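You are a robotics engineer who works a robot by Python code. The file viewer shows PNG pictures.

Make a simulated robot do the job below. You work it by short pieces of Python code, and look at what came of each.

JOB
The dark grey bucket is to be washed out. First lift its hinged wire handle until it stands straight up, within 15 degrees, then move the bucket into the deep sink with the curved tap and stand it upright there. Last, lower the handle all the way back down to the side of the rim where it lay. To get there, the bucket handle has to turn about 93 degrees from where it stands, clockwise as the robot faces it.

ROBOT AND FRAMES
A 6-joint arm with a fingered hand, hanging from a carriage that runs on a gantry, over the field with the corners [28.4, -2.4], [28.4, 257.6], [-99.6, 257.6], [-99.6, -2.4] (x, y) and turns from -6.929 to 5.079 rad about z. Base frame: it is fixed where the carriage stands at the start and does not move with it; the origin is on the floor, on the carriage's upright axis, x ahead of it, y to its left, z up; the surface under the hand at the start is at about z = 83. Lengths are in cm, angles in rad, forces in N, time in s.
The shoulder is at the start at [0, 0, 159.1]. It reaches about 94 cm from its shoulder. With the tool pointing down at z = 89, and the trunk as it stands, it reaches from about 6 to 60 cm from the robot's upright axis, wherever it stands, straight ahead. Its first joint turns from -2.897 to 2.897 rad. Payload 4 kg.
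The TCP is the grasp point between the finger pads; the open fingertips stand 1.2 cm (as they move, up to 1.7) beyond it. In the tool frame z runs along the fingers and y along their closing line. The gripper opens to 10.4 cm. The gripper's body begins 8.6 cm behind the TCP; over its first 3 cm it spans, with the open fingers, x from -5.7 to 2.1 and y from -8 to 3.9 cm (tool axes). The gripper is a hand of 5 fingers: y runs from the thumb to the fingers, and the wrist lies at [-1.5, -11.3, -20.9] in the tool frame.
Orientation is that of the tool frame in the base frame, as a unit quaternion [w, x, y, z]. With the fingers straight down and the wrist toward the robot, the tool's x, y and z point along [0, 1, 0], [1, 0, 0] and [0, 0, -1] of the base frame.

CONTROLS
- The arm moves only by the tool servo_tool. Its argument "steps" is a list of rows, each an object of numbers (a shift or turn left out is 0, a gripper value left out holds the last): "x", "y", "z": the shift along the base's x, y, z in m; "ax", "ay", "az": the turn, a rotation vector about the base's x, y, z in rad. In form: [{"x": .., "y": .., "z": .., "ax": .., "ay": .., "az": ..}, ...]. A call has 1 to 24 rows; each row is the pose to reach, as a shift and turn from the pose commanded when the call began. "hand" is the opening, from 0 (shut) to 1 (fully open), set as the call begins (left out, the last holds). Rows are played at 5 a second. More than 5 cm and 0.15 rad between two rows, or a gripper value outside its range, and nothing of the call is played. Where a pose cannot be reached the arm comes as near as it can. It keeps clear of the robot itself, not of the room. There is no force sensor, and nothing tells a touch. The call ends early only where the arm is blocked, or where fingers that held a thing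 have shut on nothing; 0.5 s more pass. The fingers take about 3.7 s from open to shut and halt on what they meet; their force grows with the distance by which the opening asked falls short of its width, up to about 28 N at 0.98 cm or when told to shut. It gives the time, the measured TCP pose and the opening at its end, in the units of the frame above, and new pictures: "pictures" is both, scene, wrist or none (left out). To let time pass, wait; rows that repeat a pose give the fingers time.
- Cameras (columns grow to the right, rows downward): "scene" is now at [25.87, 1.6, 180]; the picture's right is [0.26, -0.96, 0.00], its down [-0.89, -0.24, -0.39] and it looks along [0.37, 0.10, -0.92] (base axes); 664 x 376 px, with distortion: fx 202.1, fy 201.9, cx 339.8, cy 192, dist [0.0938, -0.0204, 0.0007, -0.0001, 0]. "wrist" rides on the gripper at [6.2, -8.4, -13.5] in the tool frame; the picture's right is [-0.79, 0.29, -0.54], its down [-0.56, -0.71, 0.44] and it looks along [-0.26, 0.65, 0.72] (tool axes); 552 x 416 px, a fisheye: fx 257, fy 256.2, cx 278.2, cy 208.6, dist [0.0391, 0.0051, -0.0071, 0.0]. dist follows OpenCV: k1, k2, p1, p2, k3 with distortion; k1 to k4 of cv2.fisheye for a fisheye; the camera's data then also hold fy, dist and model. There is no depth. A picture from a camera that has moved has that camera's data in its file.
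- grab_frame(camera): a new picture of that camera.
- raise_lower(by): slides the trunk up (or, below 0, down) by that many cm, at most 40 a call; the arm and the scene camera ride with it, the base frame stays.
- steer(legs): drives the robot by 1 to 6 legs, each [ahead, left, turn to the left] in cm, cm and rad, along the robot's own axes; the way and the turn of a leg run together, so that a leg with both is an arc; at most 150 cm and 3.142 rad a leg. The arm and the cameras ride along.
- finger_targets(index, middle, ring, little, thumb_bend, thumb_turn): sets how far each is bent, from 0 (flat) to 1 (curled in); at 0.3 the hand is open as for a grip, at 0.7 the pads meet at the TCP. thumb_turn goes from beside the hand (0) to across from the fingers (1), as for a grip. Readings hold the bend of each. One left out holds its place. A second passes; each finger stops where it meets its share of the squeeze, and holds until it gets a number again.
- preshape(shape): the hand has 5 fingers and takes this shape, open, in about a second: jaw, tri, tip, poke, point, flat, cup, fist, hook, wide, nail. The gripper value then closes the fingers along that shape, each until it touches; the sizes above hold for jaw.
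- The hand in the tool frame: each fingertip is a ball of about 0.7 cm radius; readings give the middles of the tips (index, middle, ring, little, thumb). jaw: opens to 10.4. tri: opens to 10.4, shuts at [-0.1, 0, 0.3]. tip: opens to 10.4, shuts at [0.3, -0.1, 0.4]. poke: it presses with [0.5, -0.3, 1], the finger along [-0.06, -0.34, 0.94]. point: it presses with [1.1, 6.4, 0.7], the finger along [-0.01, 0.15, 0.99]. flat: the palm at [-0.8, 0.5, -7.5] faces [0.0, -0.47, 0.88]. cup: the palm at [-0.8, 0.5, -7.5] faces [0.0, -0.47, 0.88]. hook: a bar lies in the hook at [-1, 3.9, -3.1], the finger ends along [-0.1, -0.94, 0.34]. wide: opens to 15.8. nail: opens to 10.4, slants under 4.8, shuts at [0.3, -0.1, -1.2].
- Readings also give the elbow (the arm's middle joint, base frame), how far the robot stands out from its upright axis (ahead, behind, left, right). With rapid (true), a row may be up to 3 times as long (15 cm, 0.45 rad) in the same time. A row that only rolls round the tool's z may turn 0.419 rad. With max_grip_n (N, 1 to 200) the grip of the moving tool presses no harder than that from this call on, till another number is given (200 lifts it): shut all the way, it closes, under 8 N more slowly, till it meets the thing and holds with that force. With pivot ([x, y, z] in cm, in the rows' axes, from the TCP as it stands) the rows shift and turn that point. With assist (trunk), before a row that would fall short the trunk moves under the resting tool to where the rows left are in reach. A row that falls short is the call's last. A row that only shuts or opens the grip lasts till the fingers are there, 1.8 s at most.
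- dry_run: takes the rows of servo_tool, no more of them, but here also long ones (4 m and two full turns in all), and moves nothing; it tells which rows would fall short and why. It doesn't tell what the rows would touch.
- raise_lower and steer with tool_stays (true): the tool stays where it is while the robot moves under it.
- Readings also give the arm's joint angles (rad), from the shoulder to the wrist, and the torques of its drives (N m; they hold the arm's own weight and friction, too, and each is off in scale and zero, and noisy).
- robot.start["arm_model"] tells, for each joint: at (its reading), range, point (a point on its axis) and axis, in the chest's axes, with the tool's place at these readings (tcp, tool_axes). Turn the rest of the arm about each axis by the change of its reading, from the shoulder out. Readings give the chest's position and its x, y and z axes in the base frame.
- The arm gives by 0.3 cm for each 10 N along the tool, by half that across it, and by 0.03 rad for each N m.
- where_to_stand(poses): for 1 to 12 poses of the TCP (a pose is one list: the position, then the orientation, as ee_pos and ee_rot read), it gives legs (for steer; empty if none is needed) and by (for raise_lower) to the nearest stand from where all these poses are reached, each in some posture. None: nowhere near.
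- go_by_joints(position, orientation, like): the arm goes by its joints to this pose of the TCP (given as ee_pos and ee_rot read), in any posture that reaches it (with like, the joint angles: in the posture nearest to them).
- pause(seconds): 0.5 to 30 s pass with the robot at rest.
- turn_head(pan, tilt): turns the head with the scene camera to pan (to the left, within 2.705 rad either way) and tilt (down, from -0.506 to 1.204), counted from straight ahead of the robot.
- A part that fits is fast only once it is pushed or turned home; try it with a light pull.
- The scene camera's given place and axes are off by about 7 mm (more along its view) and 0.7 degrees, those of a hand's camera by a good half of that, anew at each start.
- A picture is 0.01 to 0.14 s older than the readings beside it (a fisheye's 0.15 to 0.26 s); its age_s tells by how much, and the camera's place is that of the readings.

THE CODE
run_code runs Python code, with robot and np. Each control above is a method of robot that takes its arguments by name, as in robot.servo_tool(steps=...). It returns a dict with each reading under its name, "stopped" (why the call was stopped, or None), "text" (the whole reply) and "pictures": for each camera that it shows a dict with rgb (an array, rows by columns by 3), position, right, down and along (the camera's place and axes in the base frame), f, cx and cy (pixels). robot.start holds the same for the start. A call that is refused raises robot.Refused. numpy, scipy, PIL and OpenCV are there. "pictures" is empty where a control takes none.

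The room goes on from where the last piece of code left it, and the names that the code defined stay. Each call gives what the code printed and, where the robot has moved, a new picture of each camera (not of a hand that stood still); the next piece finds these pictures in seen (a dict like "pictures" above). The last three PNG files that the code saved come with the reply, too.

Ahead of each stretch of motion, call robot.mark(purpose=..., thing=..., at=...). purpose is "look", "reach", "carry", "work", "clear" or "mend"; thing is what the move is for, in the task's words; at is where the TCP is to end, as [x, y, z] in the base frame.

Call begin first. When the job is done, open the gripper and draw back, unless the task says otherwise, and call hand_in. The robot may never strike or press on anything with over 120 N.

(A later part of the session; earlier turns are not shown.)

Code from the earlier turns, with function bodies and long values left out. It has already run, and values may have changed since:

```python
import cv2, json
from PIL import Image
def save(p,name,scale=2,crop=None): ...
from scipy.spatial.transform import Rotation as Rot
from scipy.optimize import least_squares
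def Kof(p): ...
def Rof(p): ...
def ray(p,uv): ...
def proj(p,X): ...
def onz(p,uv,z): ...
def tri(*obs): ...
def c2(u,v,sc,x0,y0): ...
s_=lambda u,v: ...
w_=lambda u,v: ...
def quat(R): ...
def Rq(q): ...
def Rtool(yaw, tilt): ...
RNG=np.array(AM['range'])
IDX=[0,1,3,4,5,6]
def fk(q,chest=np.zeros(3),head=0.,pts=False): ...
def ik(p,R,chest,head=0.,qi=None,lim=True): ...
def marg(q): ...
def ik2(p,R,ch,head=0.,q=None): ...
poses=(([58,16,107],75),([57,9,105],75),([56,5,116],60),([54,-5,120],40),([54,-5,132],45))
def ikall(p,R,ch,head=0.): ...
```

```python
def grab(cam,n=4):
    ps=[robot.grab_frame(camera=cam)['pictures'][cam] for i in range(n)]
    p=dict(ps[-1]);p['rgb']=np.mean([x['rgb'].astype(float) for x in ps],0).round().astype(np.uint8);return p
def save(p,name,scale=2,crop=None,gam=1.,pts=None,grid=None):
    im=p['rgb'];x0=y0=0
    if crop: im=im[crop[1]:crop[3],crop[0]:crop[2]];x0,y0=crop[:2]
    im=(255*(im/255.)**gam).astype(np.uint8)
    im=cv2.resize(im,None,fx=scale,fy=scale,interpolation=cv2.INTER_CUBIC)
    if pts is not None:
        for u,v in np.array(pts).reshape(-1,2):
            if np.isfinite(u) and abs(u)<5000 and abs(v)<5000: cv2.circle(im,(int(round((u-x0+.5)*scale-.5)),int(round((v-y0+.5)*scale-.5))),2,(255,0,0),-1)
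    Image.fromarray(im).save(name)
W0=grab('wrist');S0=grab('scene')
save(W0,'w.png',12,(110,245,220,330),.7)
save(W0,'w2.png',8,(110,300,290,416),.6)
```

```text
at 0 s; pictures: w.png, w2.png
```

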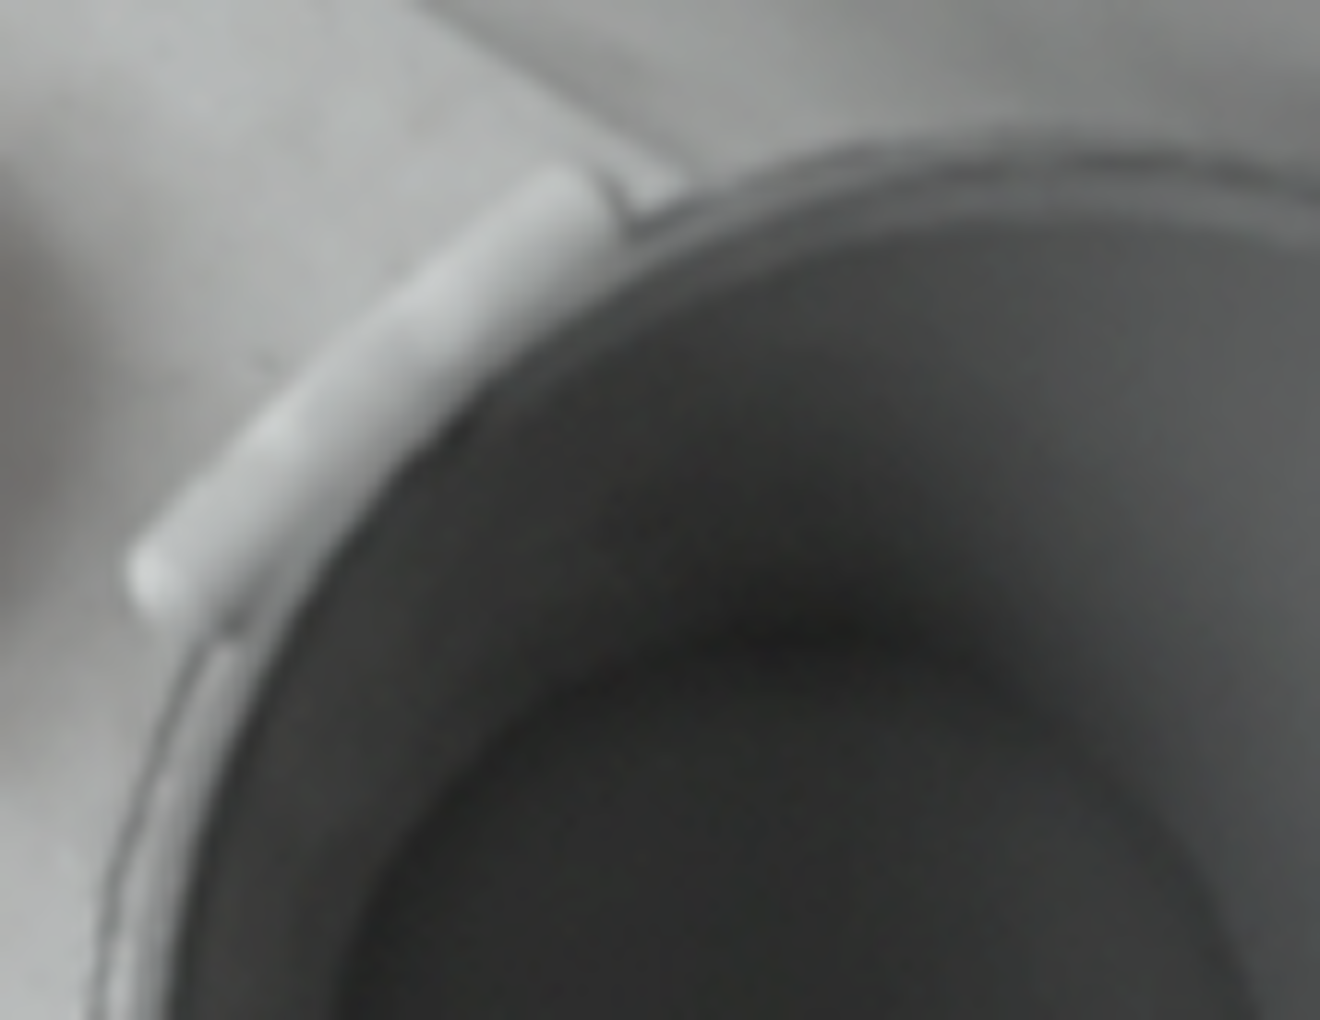

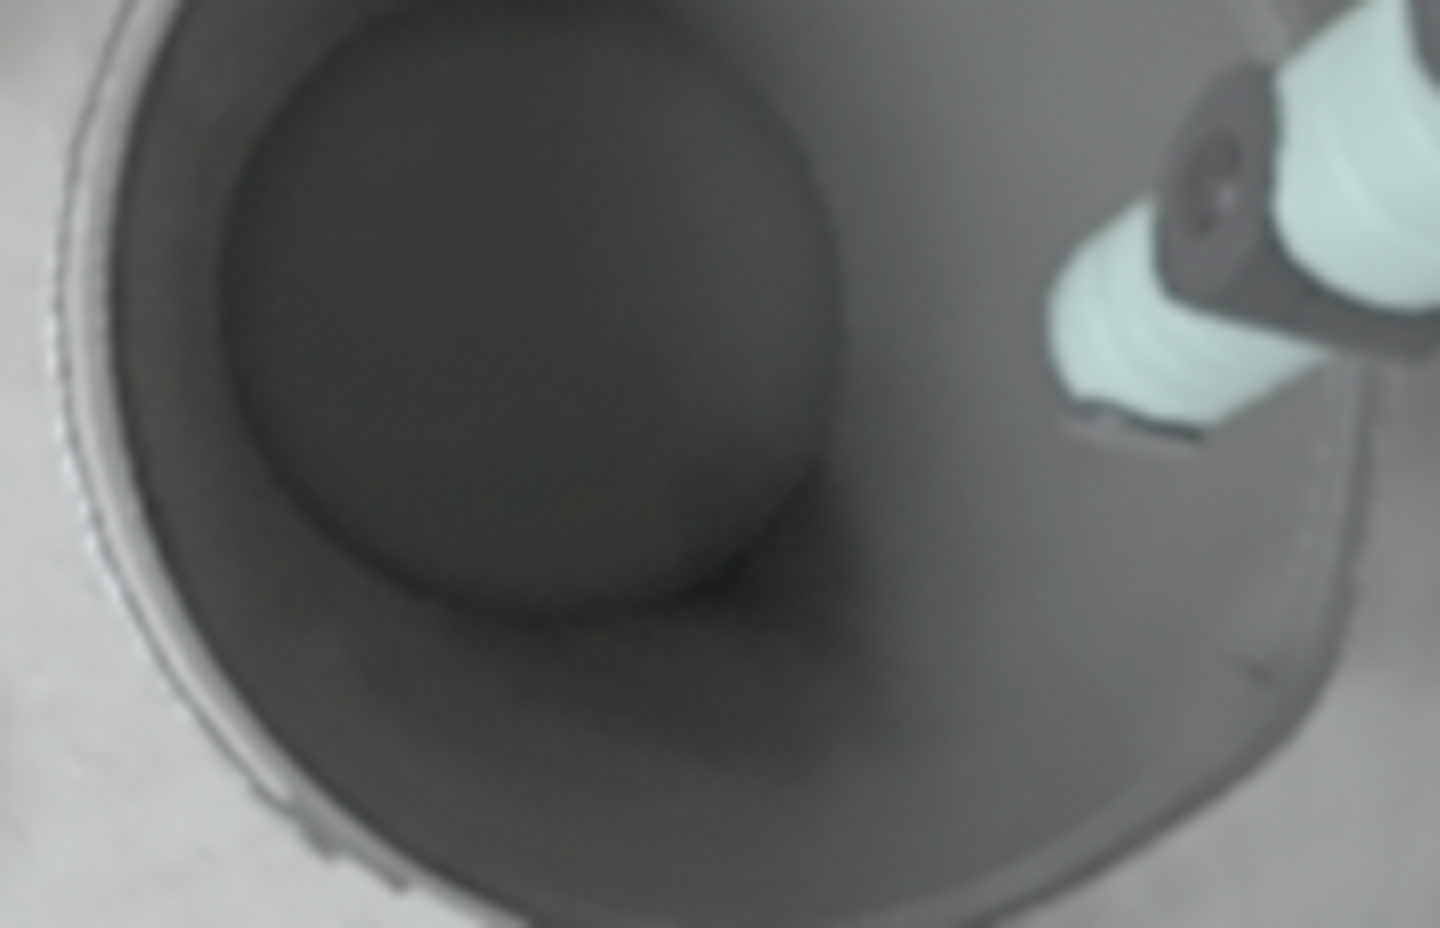

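```python
BAR=np.array([-1,3.9,-3.1])
for ch in ([0,28,159],[0,28,164.5],[0,28,152],[0,32,152],[5,38,152],[10,42,152]):
  for t in (37,45):
    print(ch,t)
    for b in ([58,14,103],[57,9,104],[56,5,115],[54,-5,120],[54,-5,131]):
        R=Rtool(-13,t);p=np.array(b)-R@BAR
        a=-np.arctan2(b[1]-ch[1],b[0]-ch[0])
        q,e=ik(p,R,ch,0,[a,.7,0,1.1,0,-1.85,-1.7]);print('   ',b,q,round(e,2))
```

```text
[0, 28, 159] 37
    [58, 14, 103] [ 0.26  0.76  0.    0.69  0.   -1.44 -1.61] 0.0
    [57, 9, 104] [ 0.34  0.77  0.    0.69  0.   -1.46 -1.69] 0.0
    [56, 5, 115] [ 0.41  0.77  0.    1.03 -0.   -1.8  -1.76] 0.0
    [54, -5, 120] [ 0.57  0.91  0.    0.92 -0.   -1.83 -1.91] 0.0
    [54, -5, 131] [ 0.57  1.05  0.    0.96 -0.01 -2.01 -1.9 ] 1.32
[0, 28, 159] 45
    [58, 14, 103] [ 0.13  0.84  0.    0.51  0.6  -1.32 -2.07] 0.0
    [57, 9, 104] [ 0.21  0.85  0.    0.53  0.64 -1.34 -2.18] 0.0
    [56, 5, 115] [ 0.44  0.8   0.    0.98 -0.65 -1.8  -1.14] 0.0
    [54, -5, 120] [ 0.58  0.91  0.    0.93 -0.55 -1.82 -1.4 ] 0.0
    [54, -5, 131] [ 0.56  1.03  0.    1.01 -0.32 -2.01 -1.61] 1.44
[0, 28, 164.5] 37
    [58, 14, 103] [ 0.26  0.91  0.    0.21 -0.   -1.11 -1.61] 0.68
    [57, 9, 104] [ 0.35  0.92  0.    0.21 -0.   -1.12 -1.69] 0.62
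    [56, 5, 115] [ 0.41  0.76  0.    0.88 -0.   -1.64 -1.76] 0.0
    [54, -5, 120] [ 0.57  0.89  0.    0.78 -0.   -1.67 -1.91] 0.0
    [54, -5, 131] [ 0.57  0.95  0.    1.   -0.   -1.96 -1.91] 0.0
[0, 28, 164.5] 45
    [58, 14, 103] [ 0.17  0.92  0.    0.18  0.28 -1.08 -1.77] 0.91
    [57, 9, 104] [ 0.26  0.93  0.    0.18  0.29 -1.08 -1.86] 0.67
    [56, 5, 115] [ 0.47  0.77  0.    0.92 -0.78 -1.69 -1.04] 2.27
    [54, -5, 120] [ 0.62  0.88  0.    0.85 -0.76 -1.71 -1.21] 1.64
    [54, -5, 131] [ 0.56  0.93  0.    1.05 -0.36 -1.96 -1.58] 0.0
[0, 28, 152] 37
    [58, 14, 103] [ 0.26  0.72  0.    0.98 -0.   -1.69 -1.6 ] 0.0
    [57, 9, 104] [ 0.34  0.74  0.    0.97 -0.   -1.71 -1.69] 0.0
    [56, 5, 115] [ 0.41  0.82  0.    1.16 -0.   -1.98 -1.76] 0.0
    [54, -5, 120] [ 0.57  0.97  0.    1.02 -0.   -1.99 -1.91] 0.0
    [54, -5, 131] [ 0.57  1.27  0.    0.71 -0.01 -2.01 -1.89] 3.48
[0, 28, 152] 45
    [58, 14, 103] [ 0.32  0.77  0.    0.91 -0.85 -1.72 -0.82] 1.4
    [57, 9, 104] [ 0.4   0.79  0.    0.9  -0.85 -1.72 -0.9 ] 1.21
    [56, 5, 115] [ 0.4   0.82  0.    1.17 -0.35 -1.98 -1.43] 0.0
    [54, -5, 120] [ 0.56  0.94  0.    1.07 -0.33 -1.99 -1.6 ] 0.0
    [54, -5, 131] [ 0.56  1.24  0.    0.77 -0.33 -2.01 -1.58] 3.77
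[0, 32, 152] 37
    [58, 14, 103] [ 0.32  0.76  0.    0.89 -0.   -1.65 -1.67] 0.0
    [57, 9, 104] [ 0.41  0.8   0.    0.85 -0.   -1.65 -1.75] 0.0
    [56, 5, 115] [ 0.47  0.88  0.    1.05 -0.   -1.92 -1.81] 0.0
    [54, -5, 120] [ 0.62  1.05  0.    0.84 -0.   -1.89 -1.96] 0.0
    [54, -5, 131] [ 0.62  1.26  0.    0.74 -0.   -2.01 -1.95] 1.37
[0, 32, 152] 45
    [58, 14, 103] [ 0.38  0.78  0.    0.9  -0.79 -1.7  -0.94] 2.1
    [57, 9, 104] [ 0.46  0.8   0.    0.89 -0.78 -1.7  -1.04] 2.09
    [56, 5, 115] [ 0.47  0.87  0.    1.06 -0.4  -1.93 -1.44] 0.0
    [54, -5, 120] [ 0.62  1.03  0.    0.9  -0.41 -1.9  -1.58] 0.0
    [54, -5, 131] [ 0.61  1.23  0.    0.8  -0.32 -2.01 -1.66] 1.68
[5, 38, 152] 37
    [58, 14, 103] [ 0.45  0.67  0.    1.06 -0.   -1.73 -1.79] 0.0
    [57, 9, 104] [ 0.53  0.73  0.    0.99 -0.   -1.72 -1.87] 0.0
    [56, 5, 115] [ 0.59  0.83  0.    1.13 -0.   -1.96 -1.94] 0.0
    [54, -5, 120] [ 0.74  1.05  0.    0.85 -0.   -1.9  -2.08] 0.0
    [54, -5, 131] [ 0.74  1.26  0.    0.73 -0.   -2.01 -2.07] 1.5
[5, 38, 152] 45
    [58, 14, 103] [ 0.51  0.74  0.    0.96 -0.93 -1.72 -0.93] 0.62
    [57, 9, 104] [ 0.59  0.77  0.    0.94 -0.88 -1.72 -1.06] 0.95
    [56, 5, 115] [ 0.59  0.81  0.    1.18 -0.35 -1.96 -1.61] 0.0
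    [54, -5, 120] [ 0.74  1.01  0.    0.95 -0.38 -1.9  -1.72] 0.0
    [54, -5, 131] [ 0.73  1.22  0.    0.83 -0.3  -2.01 -1.79] 1.87
[10, 42, 152] 37
    [58, 14, 103] [ 0.55  0.59  0.    1.2  -0.   -1.79 -1.89] 0.0
    [57, 9, 104] [ 0.63  0.66  0.    1.12 -0.   -1.77 -1.98] 0.0
    [56, 5, 115] [ 0.7   0.78  0.    1.22 -0.   -2.01 -2.04] 0.07
    [54, -5, 120] [ 0.83  1.02  0.    0.91 -0.   -1.93 -2.18] 0.0
    [54, -5, 131] [ 0.83  1.26  0.    0.73 -0.   -2.01 -2.16] 2.18
[10, 42, 152] 45
    [58, 14, 103] [ 0.58  0.6   0.    1.19 -0.65 -1.79 -1.29] 0.0
    [57, 9, 104] [ 0.67  0.68  0.    1.09 -0.74 -1.76 -1.29] 0.0
    [56, 5, 115] [ 0.69  0.75  0.    1.29 -0.31 -2.   -1.75] 0.0
    [54, -5, 120] [ 0.83  0.96  0.    1.03 -0.33 -1.93 -1.87] 0.0
    [54, -5, 131] [ 0.82  1.2   0.    0.87 -0.28 -2.01 -1.9 ] 2.59
at 0 s; pictures: none, as the robot has not moved
```

```python
robot.mark(purpose="reach",thing="bucket handle",at=[55.4,30.6,137])
r=robot.steer(legs=[[0,30,0]]);print(r['text'])
W1=grab('wrist');S1=grab('scene')
print(S1['position'],W1['position'])
save(S1,'s.png',4,(160,100,520,330));save(W1,'w.png',3,(0,130,450,416))
```

```text
clock: 2.1
ee_pos: [55.34, 30.68, 137.23]
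ee_rot: [0.001, 0.707, 0.707, -0.001]
grip_width: 10.39
shape: jaw
bend: [0.3, 0.3, 0.3, 0.3, 0.3, 0.98]
fingertips: [[1.09, 5.84, 0.27], [-1.05, 5.84, 0.38], [-3.09, 5.86, 0.0], [-5.52, 5.43, -1.74], [0.02, -5.93, 0.26]]
joint angles: [0.016, 0.641, 0.0, 2.012, 0.019, -2.007, -0.03]
joint torques: [0.36, 18.65, 1.52, 5.74, 0.14, 0.82, -0.16]
elbow: [25.5, 29.36, 131.09]
trunk travel left (down, up): [-54.1, 5.7]
robot x, y, heading: [-0.2, 29.87, 0.004]
stands out: [63.0, 9.4, 9.4, 9.4]
chest position: [-0.11, 30.03, 159.19]
chest axes: [[1.0, 0.0015, 0.0], [-0.0015, 1.0, -0.0001], [0.0, 0.0001, 1.0]]
head pan, tilt: [0.265, 1.176]
[ 25.85  31.58 180.  ] [ 46.99  36.83 150.69]
at 2 s; pictures: scene, wrist, s.png, w.png
```

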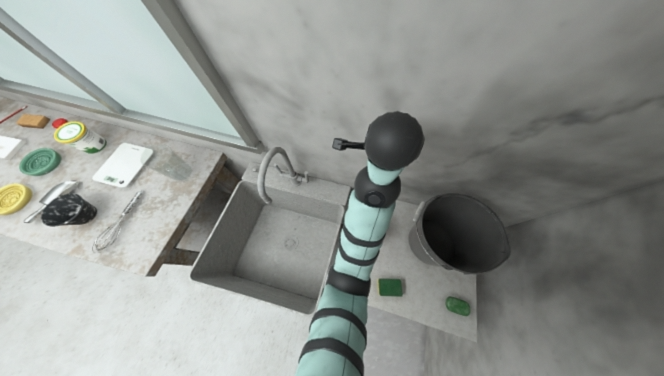

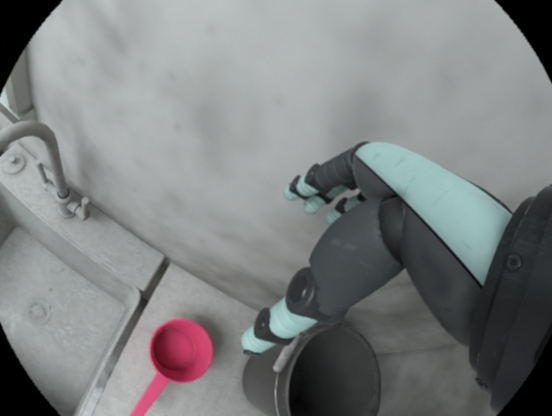

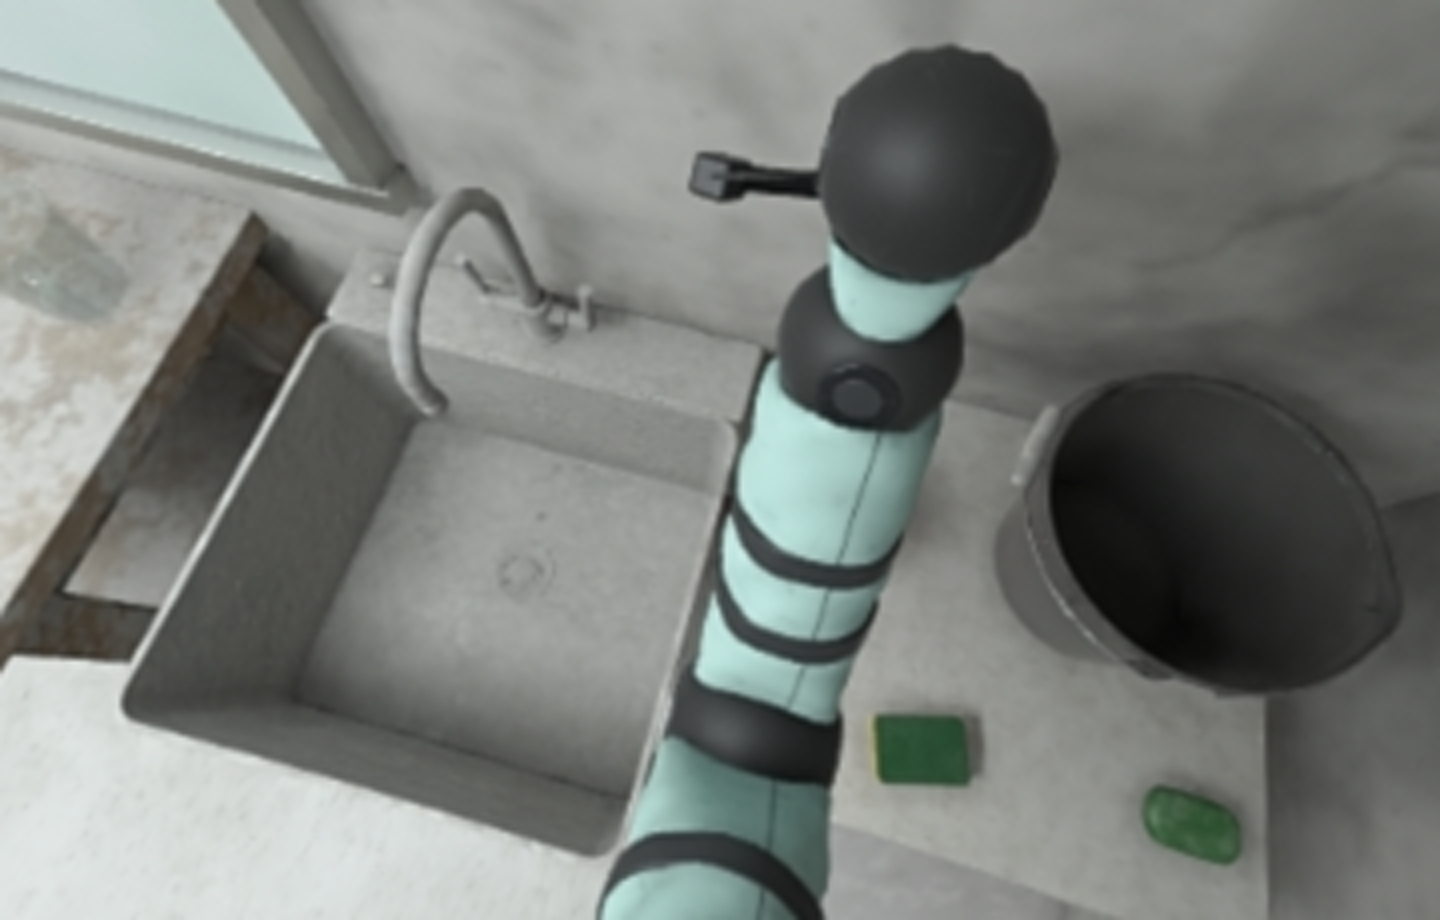

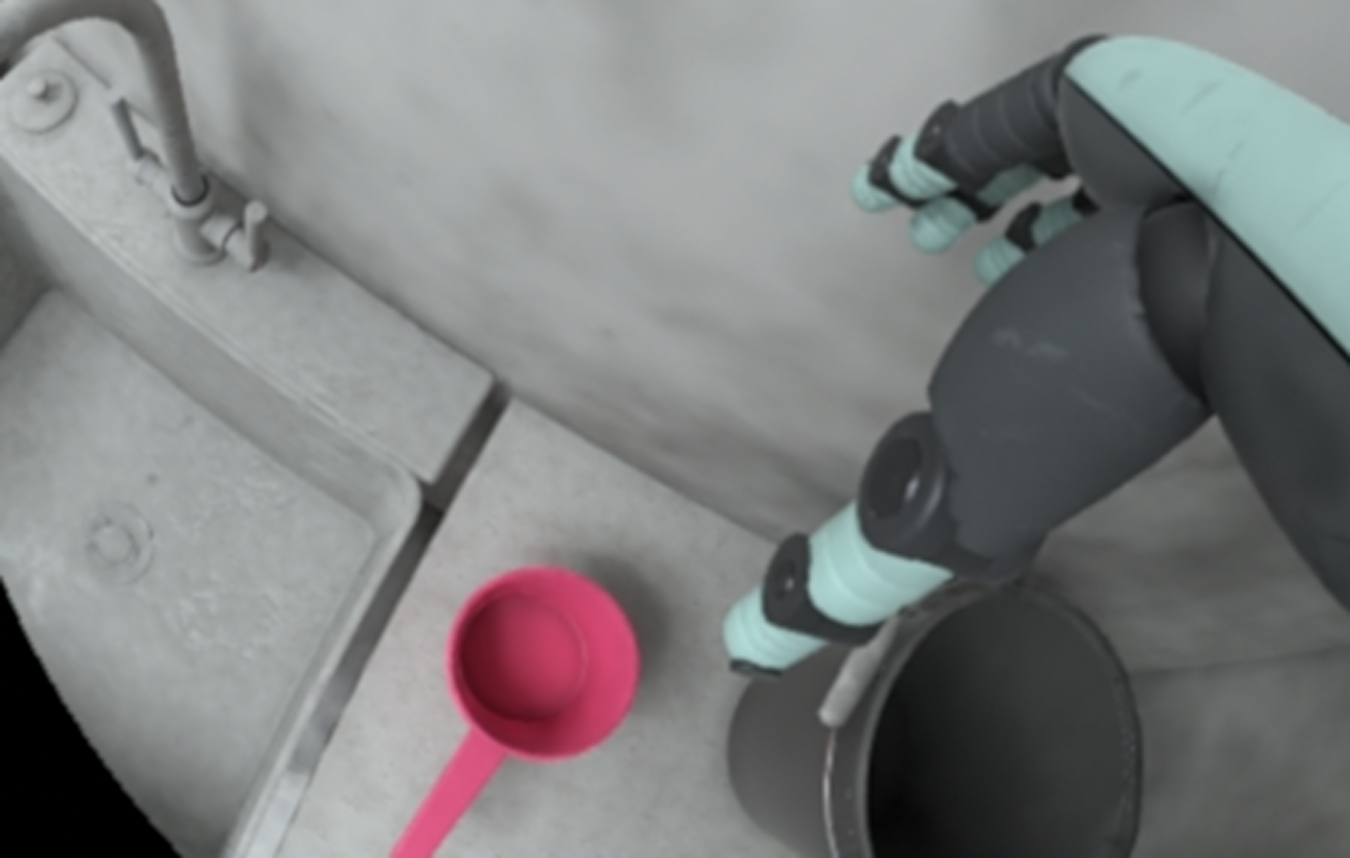

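```python
s1=lambda u,v:c2(u,v,4,160,100); w1=lambda u,v:c2(u,v,3,0,130); w0b=lambda u,v:c2(u,v,5,0,110)
for n,a,b in [('drain',(576,522),(521,574)),('floor far left',(480,372),(420,418)),('floor near left',(337,643),(293,700)),('rim near left',(96,638),(124,710)),('ledge left',(338,268),(328,316)),('ledge far right',(780,293),(762,346)),('ledge near right',(752,365),(737,421)),('spout',(380,338),(436,408)),('tap base',(566,272),(549,324)),('tap top',(380,122),(462,197)),('soap',(1133,728),(1191,823)),('sponge',(846,636),(876,716)),('counter far',(276,158),(252,212)),('grip near',(948,402),(1020,482)),('grip far',(990,336),(1052,410)),('near right',(570,775),(597,854))]:
    print(n,*tri((S0,s_(*a)),(S1,s1(*b))))
for n,a,b in [('table corner',(403,453),(512,398)),('ledge far right',(364,402),(494,378)),('ledge near right',(232,557),(432,484)),('scoop c',(308,842),(543,662)),('scoop bottom',(335,876),(523,655)),('grip near',(622,926),(832,718))]:
    print(n,*tri((W0,w0b(*a)),(W1,w1(*b))))
save(S1,'s.png',10,(400,185,520,285),.7);save(W1,'w.png',9,(235,310,390,416),.7)
```

```text
drain [36.44 65.78 53.77] [array([-0.1,  0.3]), array([ 0.1, -0.3])]
floor far left [54.54 88.67 57.72] [array([-0. ,  0.1]), array([ 0. , -0.1])]
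floor near left [12.5  90.59 52.55] [array([-0.3,  0.5]), array([ 0.3, -0.5])]
rim near left [10.8  92.   84.31] [array([-0.1,  0.2]), array([ 0.1, -0.1])]
ledge left [56.84 91.43 86.58] [array([ 0.3, -1. ]), array([-0.2,  1.1])]
ledge far right [68.35 37.76 85.37] [array([ 0. , -0.2]), array([-0. ,  0.2])]
ledge near right [58.41 38.39 83.28] [array([ 0. , -0.2]), array([-0. ,  0.2])]
spout [ 44.39  65.22 105.64] [array([ 0.2, -0.5]), array([-0.1,  0.5])]
tap base [63.56 64.71 86.41] [array([ 0.1, -0.4]), array([-0.1,  0.4])]
tap top [ 60.27  64.86 118.74] [array([ 0. , -0.5]), array([-0.1,  0.5])]
soap [ 29.39 -16.59  83.52] [array([ 0. , -0.1]), array([0. , 0.1])]
sponge [29.87 15.73 85.87] [array([ 0. , -0.1]), array([0. , 0.1])]
counter far [ 69.35 108.27  85.64] [array([-0. ,  0.1]), array([ 0. , -0.1])]
grip near [ 52.07  10.02 105.9 ] [array([ 0. , -0.1]), array([0. , 0.1])]
grip far [ 60.2    7.87 105.49] [array([0., 0.]), array([ 0., -0.])]
near right [ 9.66 40.53 80.25] [array([ 0.1, -0.2]), array([-0.1,  0.2])]
table corner [69.67 34.96 83.06] [array([ 0.3, -0.6]), array([-0.3,  0.5])]
ledge far right [69.33 37.24 86.29] [array([ 0.1, -0.2]), array([-0.1,  0.2])]
ledge near right [58.76 37.06 86.02] [array([ 0.3, -0.4]), array([-0.2,  0.4])]
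scoop c [50.13 23.76 90.9 ] [array([ 0.4, -0.7]), array([-0.3,  0.7])]
scoop bottom [50.15 23.85 83.34] [array([ 0.7, -1.3]), array([-0.6,  1.3])]
grip near [ 52.9    9.36 107.19] [array([ 0.7, -1.3]), array([-0.4,  1.1])]
at 2 s; pictures: s.png, w.png
```

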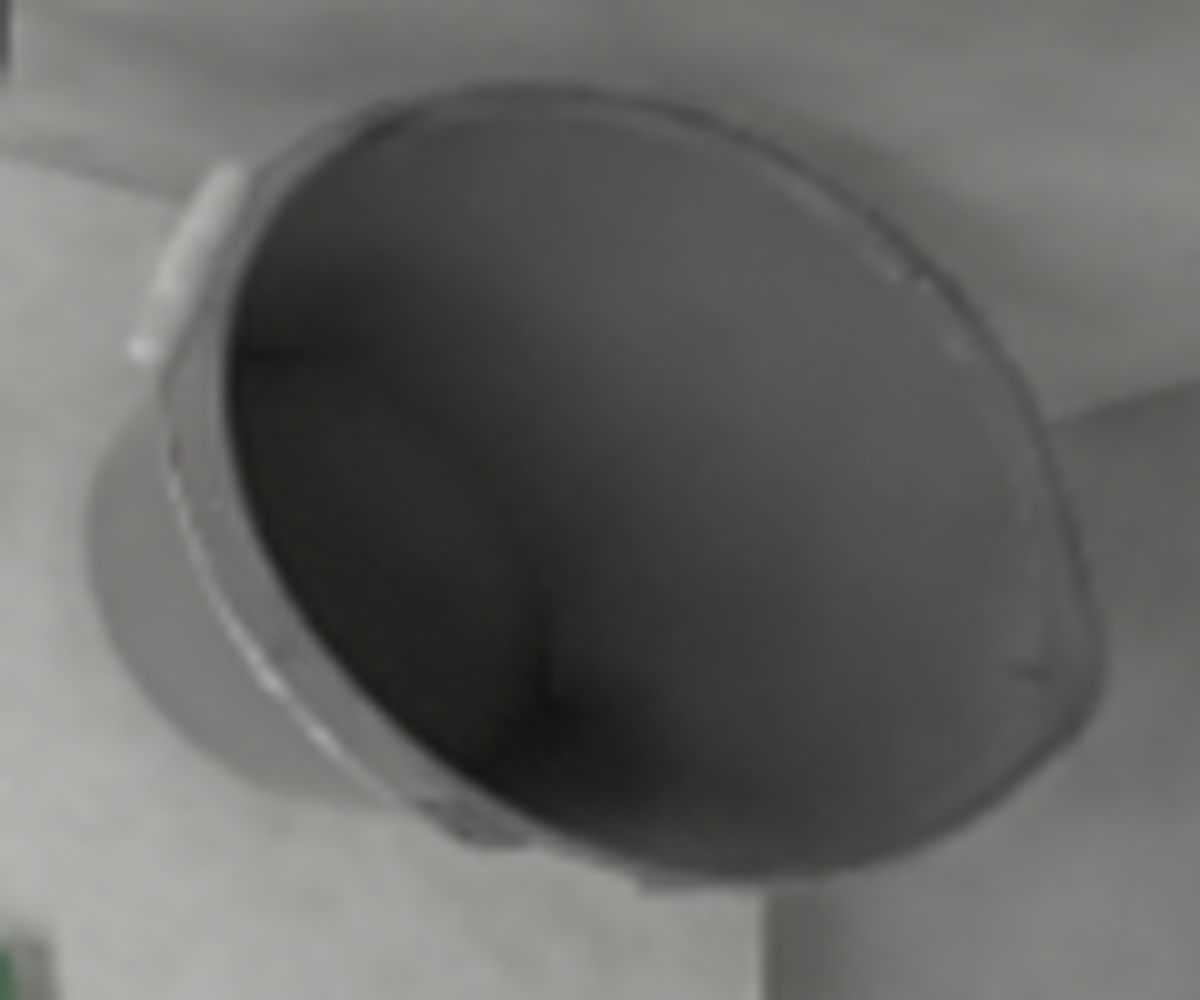

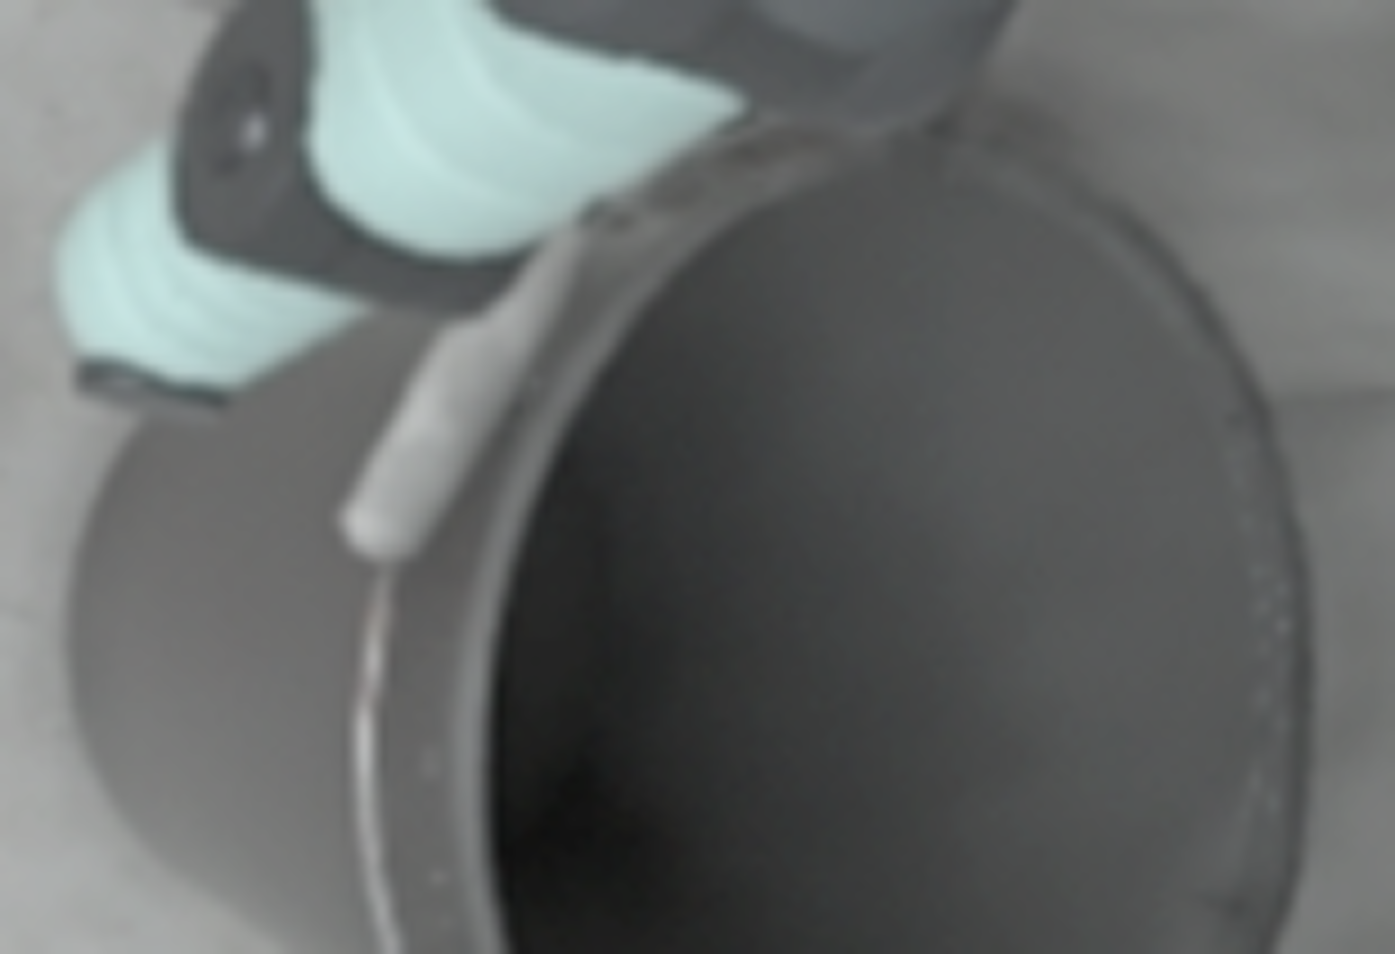

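```python
wa=lambda u,v:c2(u,v,12,110,245); wb=lambda u,v:c2(u,v,8,110,300); wc=lambda u,v:c2(u,v,9,235,310); sc=lambda u,v:c2(u,v,10,400,185)
rimin={'W0':[wa(*q) for q in [(1060,222),(850,255),(680,320),(300,610),(215,790),(170,980)]]+[wb(*q) for q in [(112,300),(150,550),(290,780),(470,895),(1100,850),(1322,450)]],
 'W1':[wc(*q) for q in [(900,152),(760,205),(640,325),(540,480),(497,680),(500,900),(1100,245),(1225,430)]],
 'S1':[sc(*q) for q in [(520,118),(400,140),(290,215),(228,350),(255,520),(370,690),(520,805),(800,205),(950,345)]]}
P={'W0':W0,'W1':W1,'S1':S1,'S0':S0}
def circ(keys,D):
    def f(q):
        return np.concatenate([np.hypot(*(onz(P[k],D[k],q[2])[:,:2]-q[:2]).T)-q[3] for k in keys])
    r=least_squares(f,[53,-5,108,13]);return r.x,r.fun
print(circ(['W0','W1'],rimin));print(circ(['W0','W1','S1'],rimin))
for z in (108,109,110):
    X=onz(S1,rimin['S1'],z);print(z,least_squares(lambda q:np.hypot(X[:,0]-q[0],X[:,1]-q[1])-q[2],[54,-5,14]).x)
X=onz(W0,[w_(*q) for q in [(480,390),(290,590),(490,785),(678,590),(345,450),(625,450),(345,725)]],83.5);print('bottom',least_squares(lambda q:np.hypot(X[:,0]-q[0],X[:,1]-q[1])-q[2],[54,-5,14]).x)
print('grip near',tri((W0,wa(185,605)),(W1,wc(382,535))))
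print('grip far',tri((W0,wa(600,208)),(W1,wc(560,228))))
for z in (106,107):
  print(z,'grip outer',onz(W0,[wa(128,560),wa(330,352),wa(555,163)],z),'inner',onz(W0,[wa(245,615),wa(628,245)],z))
  print('wire',onz(W0,[wa(215,645),wa(130,830),wa(98,1000),wb(58,330),wb(100,560),wb(200,720),wb(280,810),wa(640,228),wa(850,158)],z))
  print('ear',onz(W0,[wb(325,848),wb(400,885)],z),onz(S1,[sc(420,805),sc(470,838),sc(525,840)],z))
print('spout',onz(W0,wb(1305,725),109.5),onz(S1,sc(1103,700),109.5))
```

```text
(array([ 52.76,  -5.38, 109.47,  13.05]), array([-0.37, -0.42, -0.41,  0.17,  0.13,  0.09, -0.02,  0.13,  0.31,
        0.08,  0.17, -0.35,  0.83,  0.5 ,  0.05,  0.05, -0.39, -0.48,
        0.14, -0.23]))
(array([ 52.34,  -5.17, 109.08,  12.93]), array([ 0.1 , -0.09, -0.19,  0.11, -0.02, -0.13, -0.27, -0.19, -0.  ,
       -0.17,  0.4 ,  0.29,  1.32,  0.72,  0.01, -0.21, -0.82, -1.  ,
        0.98,  0.78, -0.81, -0.37,  0.16,  0.64,  0.64,  0.46,  0.45,
       -1.44, -1.35]))
108 [52.1  -4.85 12.71]
109 [51.73 -4.34 12.54]
110 [51.37 -3.84 12.36]
bottom [53.37 -5.81 10.03]
grip near (array([ 52.96,   9.23, 106.99]), [array([ 0.6, -1.1]), array([-0.4,  1. ])])
grip far (array([ 60.9 ,   7.22, 107.09]), [array([ 0.7, -1.1]), array([-0.5,  1. ])])
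106 grip outer [[ 52.98  10.26 106.  ]
 [ 57.02   9.4  106.  ]
 [ 61.21   8.13 106.  ]] inner [[ 53.21   8.52 106.  ]
 [ 60.76   6.6  106.  ]]
wire [[ 52.64   8.66 106.  ]
 [ 49.86   8.4  106.  ]
 [ 47.67   7.68 106.  ]
 [ 45.8    6.84 106.  ]
 [ 42.16   4.13 106.  ]
 [ 40.17   1.09 106.  ]
 [ 39.17  -1.02 106.  ]
 [ 61.08   6.58 106.  ]
 [ 63.78   4.45 106.  ]]
ear [[ 38.82  -2.12 106.  ]
 [ 38.71  -3.77 106.  ]] [[ 39.03  -0.22 106.  ]
 [ 38.45  -1.82 106.  ]
 [ 38.9   -3.51 106.  ]]
107 grip outer [[ 52.85  10.18 107.  ]
 [ 56.79   9.35 107.  ]
 [ 60.89   8.1  107.  ]] inner [[ 53.07   8.48 107.  ]
 [ 60.45   6.61 107.  ]]
wire [[ 52.51   8.62 107.  ]
 [ 49.8    8.36 107.  ]
 [ 47.65   7.66 107.  ]
 [ 45.82   6.84 107.  ]
 [ 42.26   4.19 107.  ]
 [ 40.32   1.22 107.  ]
 [ 39.34  -0.85 107.  ]
 [ 60.76   6.59 107.  ]
 [ 63.4    4.5  107.  ]]
ear [[ 39.    -1.92 107.  ]
 [ 38.9   -3.53 107.  ]] [[ 38.85   0.21 107.  ]
 [ 38.28  -1.37 107.  ]
 [ 38.73  -3.04 107.  ]]
spout [ 48.74 -19.66 109.5 ] [ 47.73 -18.62 109.5 ]
at 2 s; pictures: none, as the robot has not moved
```

```python
robot.mark(purpose="reach",thing="bucket handle",at=[56.5,10,106])
r=robot.preshape(shape='hook');print(r['bend'],r['fingertips'],r['grip_width'])
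r=robot.raise_lower(by=-5);print(r['text'])
```

```text
[0.56, 0.48, 0.55, 0.62, 0.78, 0.13] [[0.85, 3.56, -1.45], [-1.04, 3.98, -0.79], [-2.91, 3.3, -1.45], [-4.89, 2.46, -2.72], [4.75, 4.93, -4.19]] 3.99
clock: 5.0
ee_pos: [55.33, 30.73, 132.18]
ee_rot: [0.0, 0.707, 0.707, 0.0]
grip_width: 3.98
shape: hook
bend: [0.6, 0.52, 0.58, 0.67, 0.78, 0.13]
fingertips: [[0.93, 3.38, -1.55], [-1.09, 3.71, -1.07], [-2.9, 3.14, -1.48], [-4.79, 2.09, -3.09], [4.88, 4.86, -4.13]]
joint angles: [0.016, 0.642, 0.0, 2.012, 0.019, -2.007, -0.03]
joint torques: [0.24, 18.27, 1.36, 5.31, 0.08, 0.94, -0.09]
elbow: [25.84, 29.61, 126.21]
trunk travel left (down, up): [-49.1, 10.7]
robot x, y, heading: [-0.2, 29.92, 0.004]
stands out: [63.2, 9.4, 9.4, 9.4]
chest position: [-0.02, 30.03, 154.06]
chest axes: [[1.0, 0.0015, 0.0], [-0.0015, 1.0, 0.0], [0.0, 0.0, 1.0]]
head pan, tilt: [0.265, 1.176]
at 5 s; pictures: scene, wrist
```

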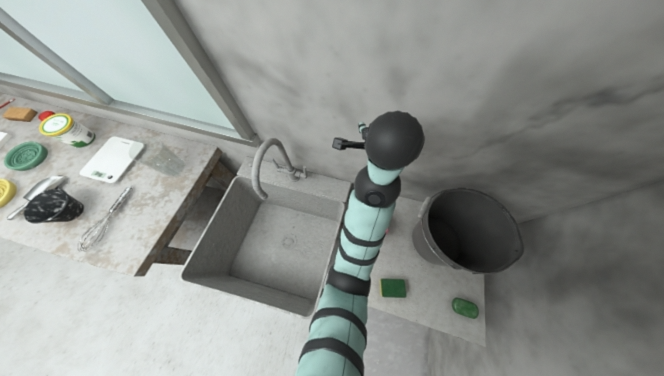

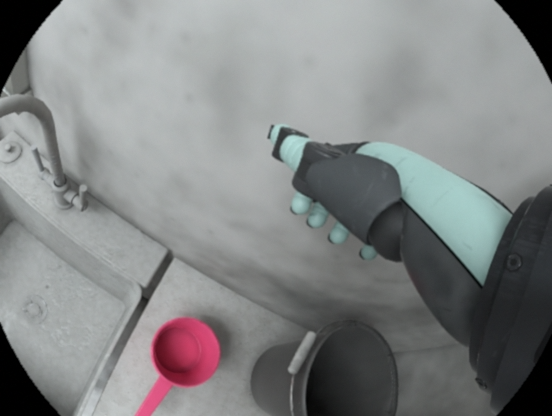

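```python
W2=grab('wrist');S2=grab('scene');r2=r
YAW=-14.5
def UV(yaw):
    a=np.radians(yaw);return np.array([-np.sin(a),np.cos(a),0]),np.array([np.cos(a),np.sin(a),0])
U,V=UV(YAW);Z=np.array([0,0,1.])
RH=Rtool(YAW,37)
G=np.array([56.8,8.4,106.7])
TIP=np.array([-1,3.26,-1.52])
def rows(poses,p0,R0):
    out=[]
    for p,R in poses:
        d=(np.array(p)-p0)/100;a=Rot.from_matrix(R@R0.T).as_rotvec()
        out.append(dict(zip(['x','y','z','ax','ay','az'],map(float,np.r_[d,a]))))
    return out
def cur(r): return np.array(r['ee_pos']),Rq(r['ee_rot'])
def head(r): a=r['chest axes'][0];return np.arctan2(a[1],a[0])
pre=G+4.5*U-2.6*Z-RH@TIP
qa=np.array(r['joint angles']);ch=r['chest position']
qb,e=ik(pre,RH,ch,head(r),[.3,.7,0,1,0,-1.75,-1.6]);print(pre,qb,e)
N=14;ss=[(1-np.cos(np.pi*(i+1)/N))/2*.6+.4*(i+1)/N for i in range(N)]
path=[fk(qa+(qb-qa)*t,ch,head(r)) for t in ss];path[-1]=(pre,RH)
for p,R in path: print(p,p+R@np.array([0,7.4,-3]))
st=rows(path,*cur(r));print(robot.dry_run(steps=st)['text'])
print(proj(W2,np.array(r['ee_pos'])+np.array(r['fingertips'])@Rq(r['ee_rot']).T))
save(W2,'w.png',7,(250,110,400,270),.8,proj(W2,np.array(r['ee_pos'])+np.array(r['fingertips'])@Rq(r['ee_rot']).T))
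save(W2,'w2.png',8,(240,310,405,416),.7)
```

```text
[ 56.08   9.6  104.85] [ 0.29  0.75  0.    0.92 -0.   -1.66 -1.61] 2.6441566278697226e-14
[ 55.86  29.95 131.29] [ 63.32  30.32 134.12]
[ 56.51  28.84 130.02] [ 64.03  29.73 132.57]
[ 57.23  27.4  128.39] [ 64.77  28.93 130.54]
[ 57.95  25.67 126.42] [ 65.42  27.94 128.07]
[ 58.56  23.71 124.15] [ 65.86  26.77 125.2 ]
[ 59.    21.59 121.66] [ 65.97  25.46 122.07]
[ 59.21  19.41 119.04] [ 65.69  24.08 118.79]
[ 59.16  17.29 116.37] [ 65.01  22.67 115.54]
[ 58.88  15.33 113.77] [ 63.98  21.33 112.46]
[ 58.39  13.6  111.34] [ 62.71  20.1  109.67]
[ 57.78  12.15 109.16] [ 61.34  19.04 107.27]
[ 57.14  11.01 107.32] [ 60.02  18.18 105.31]
[ 56.54  10.17 105.87] [ 58.88  17.52 103.82]
[ 56.08   9.6  104.85] [ 58.01  17.07 102.79]
would fall short: row 8, 9, 10, 11, 12, 13, 14 (row 8: the arm would meet the robot's body; short by 3.1 cm and 0.14 rad; another posture of the arm reaches the last pose; with assist the robot looks for a place from which the rows are in reach)
fingertips at the last pose, as now bent (base frame): [[56.1, 13.2, 104.1], [57.9, 12.7, 103.4], [59.7, 12.1, 104.1], [61.6, 11.7, 106.0], [52.9, 16.9, 105.3]]
[[293.28 206.3 ]
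 [312.01 221.66]
 [332.42 238.64]
 [364.92 256.  ]
 [274.06 135.68]]
at 5 s; pictures: scene, wrist, w.png, w2.png
```

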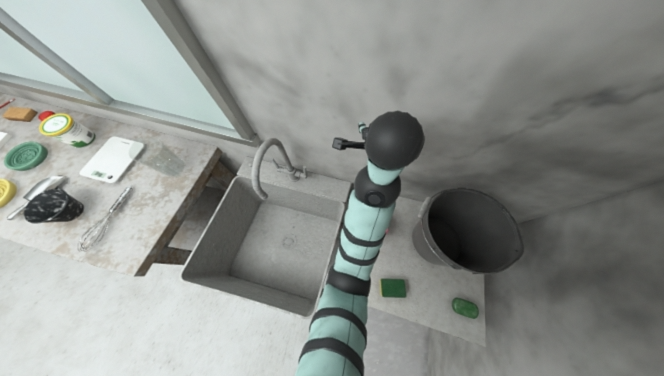

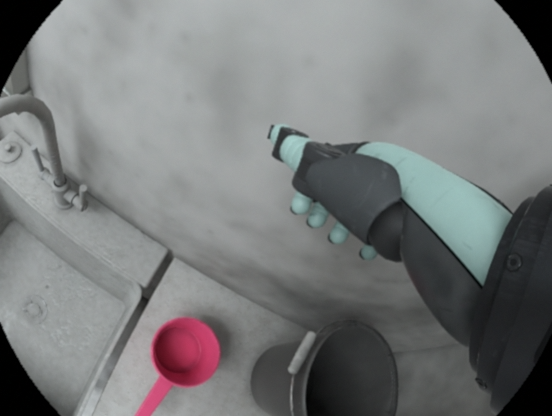

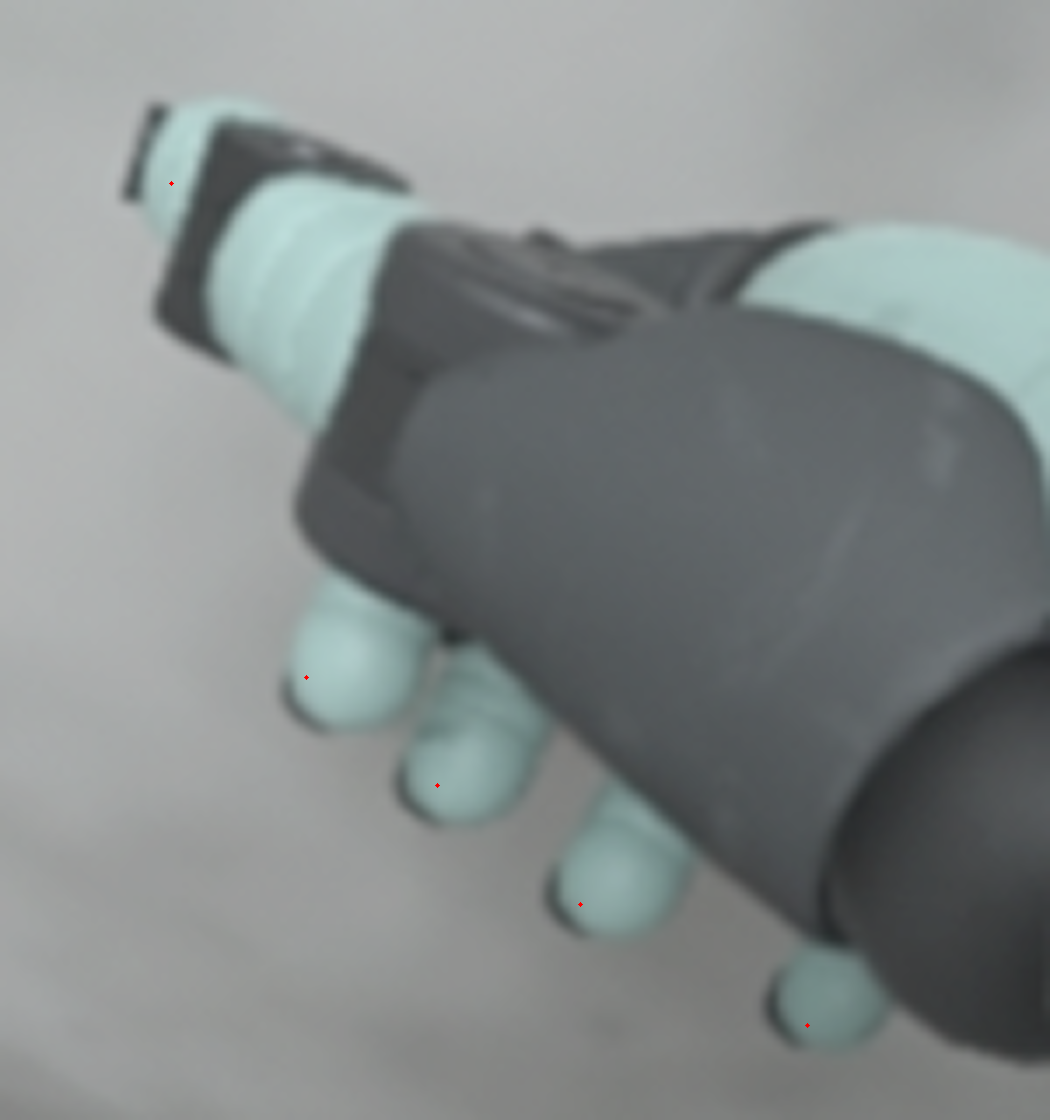

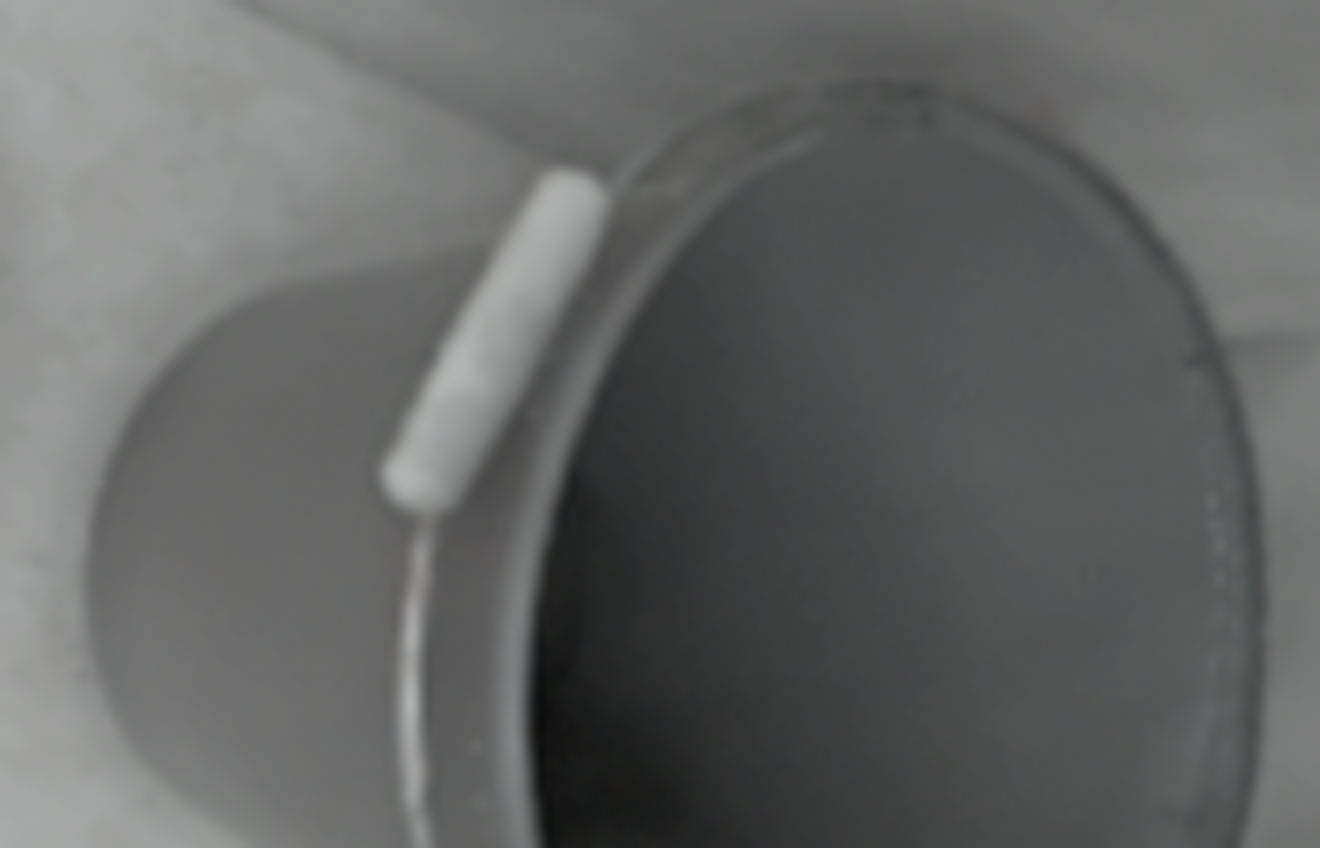

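```python
def jpath(qa,qb,N,r): return [fk(np.array(qa)+(np.array(qb)-np.array(qa))*(i+1)/N,r['chest position'],head(r)) for i in range(N)]
def dry(path,r): return robot.dry_run(steps=rows(path,*cur(r)))['text'].split('\n')[0]
for q in ([.29,.75,0,.92,0,-1.66,0],[.29,.75,0,.92,0,-1.66,-.8],[.29,.75,0,.92,0,-1.66,1.5],[0,.64,0,2.0,0,-1.98,-1.6],[0,.64,0,2.0,0,-1.98,1.6],[.29,.75,0,.92,0,-1.2,-1.6]):
    print(q,dry(jpath(qa,q,16,r),r))
q1=[.29,.75,0,.92,0,-1.66,0]
print(dry(jpath(qa,q1,8,r)+jpath(q1,qb,16,r),r))
```

```text
[0.29, 0.75, 0, 0.92, 0, -1.66, 0] every row is in reach
[0.29, 0.75, 0, 0.92, 0, -1.66, -0.8] every row is in reach
[0.29, 0.75, 0, 0.92, 0, -1.66, 1.5] every row is in reach
[0, 0.64, 0, 2.0, 0, -1.98, -1.6] would fall short: row 8, 9, 10, 11, 12, 13, 14, 15, 16 (row 8: the arm would meet the robot's body; short by 0.3 cm and 0.105 rad; no clear posture reaches the last pose from here; it does with the tool turned by [0.087, -0.14, 0.209] rad about the base axes; with assist the robot looks for a place from which the rows are in reach)
[0, 0.64, 0, 2.0, 0, -1.98, 1.6] every row is in reach
[0.29, 0.75, 0, 0.92, 0, -1.2, -1.6] every row is in reach
would fall short: row 19, 20, 21, 22, 23, 24 (row 19: the arm would meet the robot's body; short by 0.2 cm and 0.052 rad; another posture of the arm reaches the last pose; with assist the robot looks for a place from which the rows are in reach)
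at 5 s; pictures: scene, wrist
```

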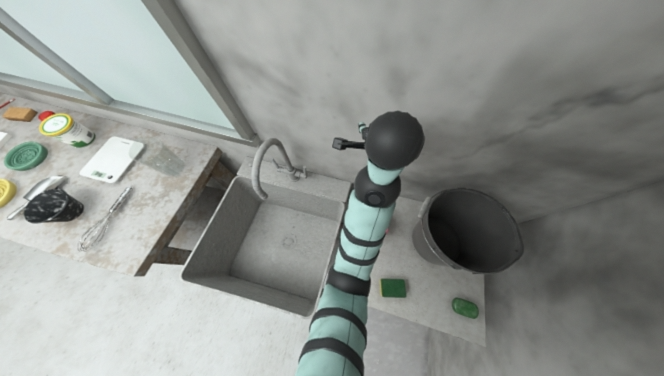

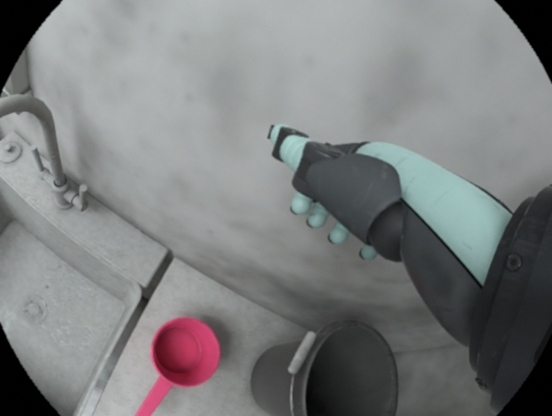

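```python
import re
def first_short(t):
    m=re.search(r'row (\d+)',t);return int(m.group(1)) if m and 'fall short' in t else None
for roll in (-.7,-1.0,-1.3,-1.6,-1.9,-2.1,-2.3,-2.5,-2.7,-2.9):
    q1=np.array([.29,.75,0,.92,0,-1.1,0]);q2=q1.copy();q2[6]=roll;q3=q2.copy();q3[5]=-2.0
    t=dry(jpath(qa,q1,4,r)+jpath(q1,q2,5,r)+jpath(q2,q3,15,r),r);k=first_short(t)
    print(roll,k,None if k is None else round(-1.1-.06*(k-9),2),t[t.find('('):][:90])
```

```text
-0.7 None None h
-1.0 20 -1.76 (row 20: the arm would meet the robot's body; short by 1.6 cm and 0.07 rad; another postur
-1.3 None None h
-1.6 19 -1.7 (row 19: the arm would meet the robot's body; short by 0.7 cm and 0.035 rad; another postu
-1.9 24 -2.0 (row 24: the arm would meet the robot's body; short by 1.3 cm and 0.052 rad; another postu
-2.1 None None h
-2.3 None None h
-2.5 None None h
-2.7 None None h
-2.9 None None h
at 5 s; pictures: scene, wrist
```

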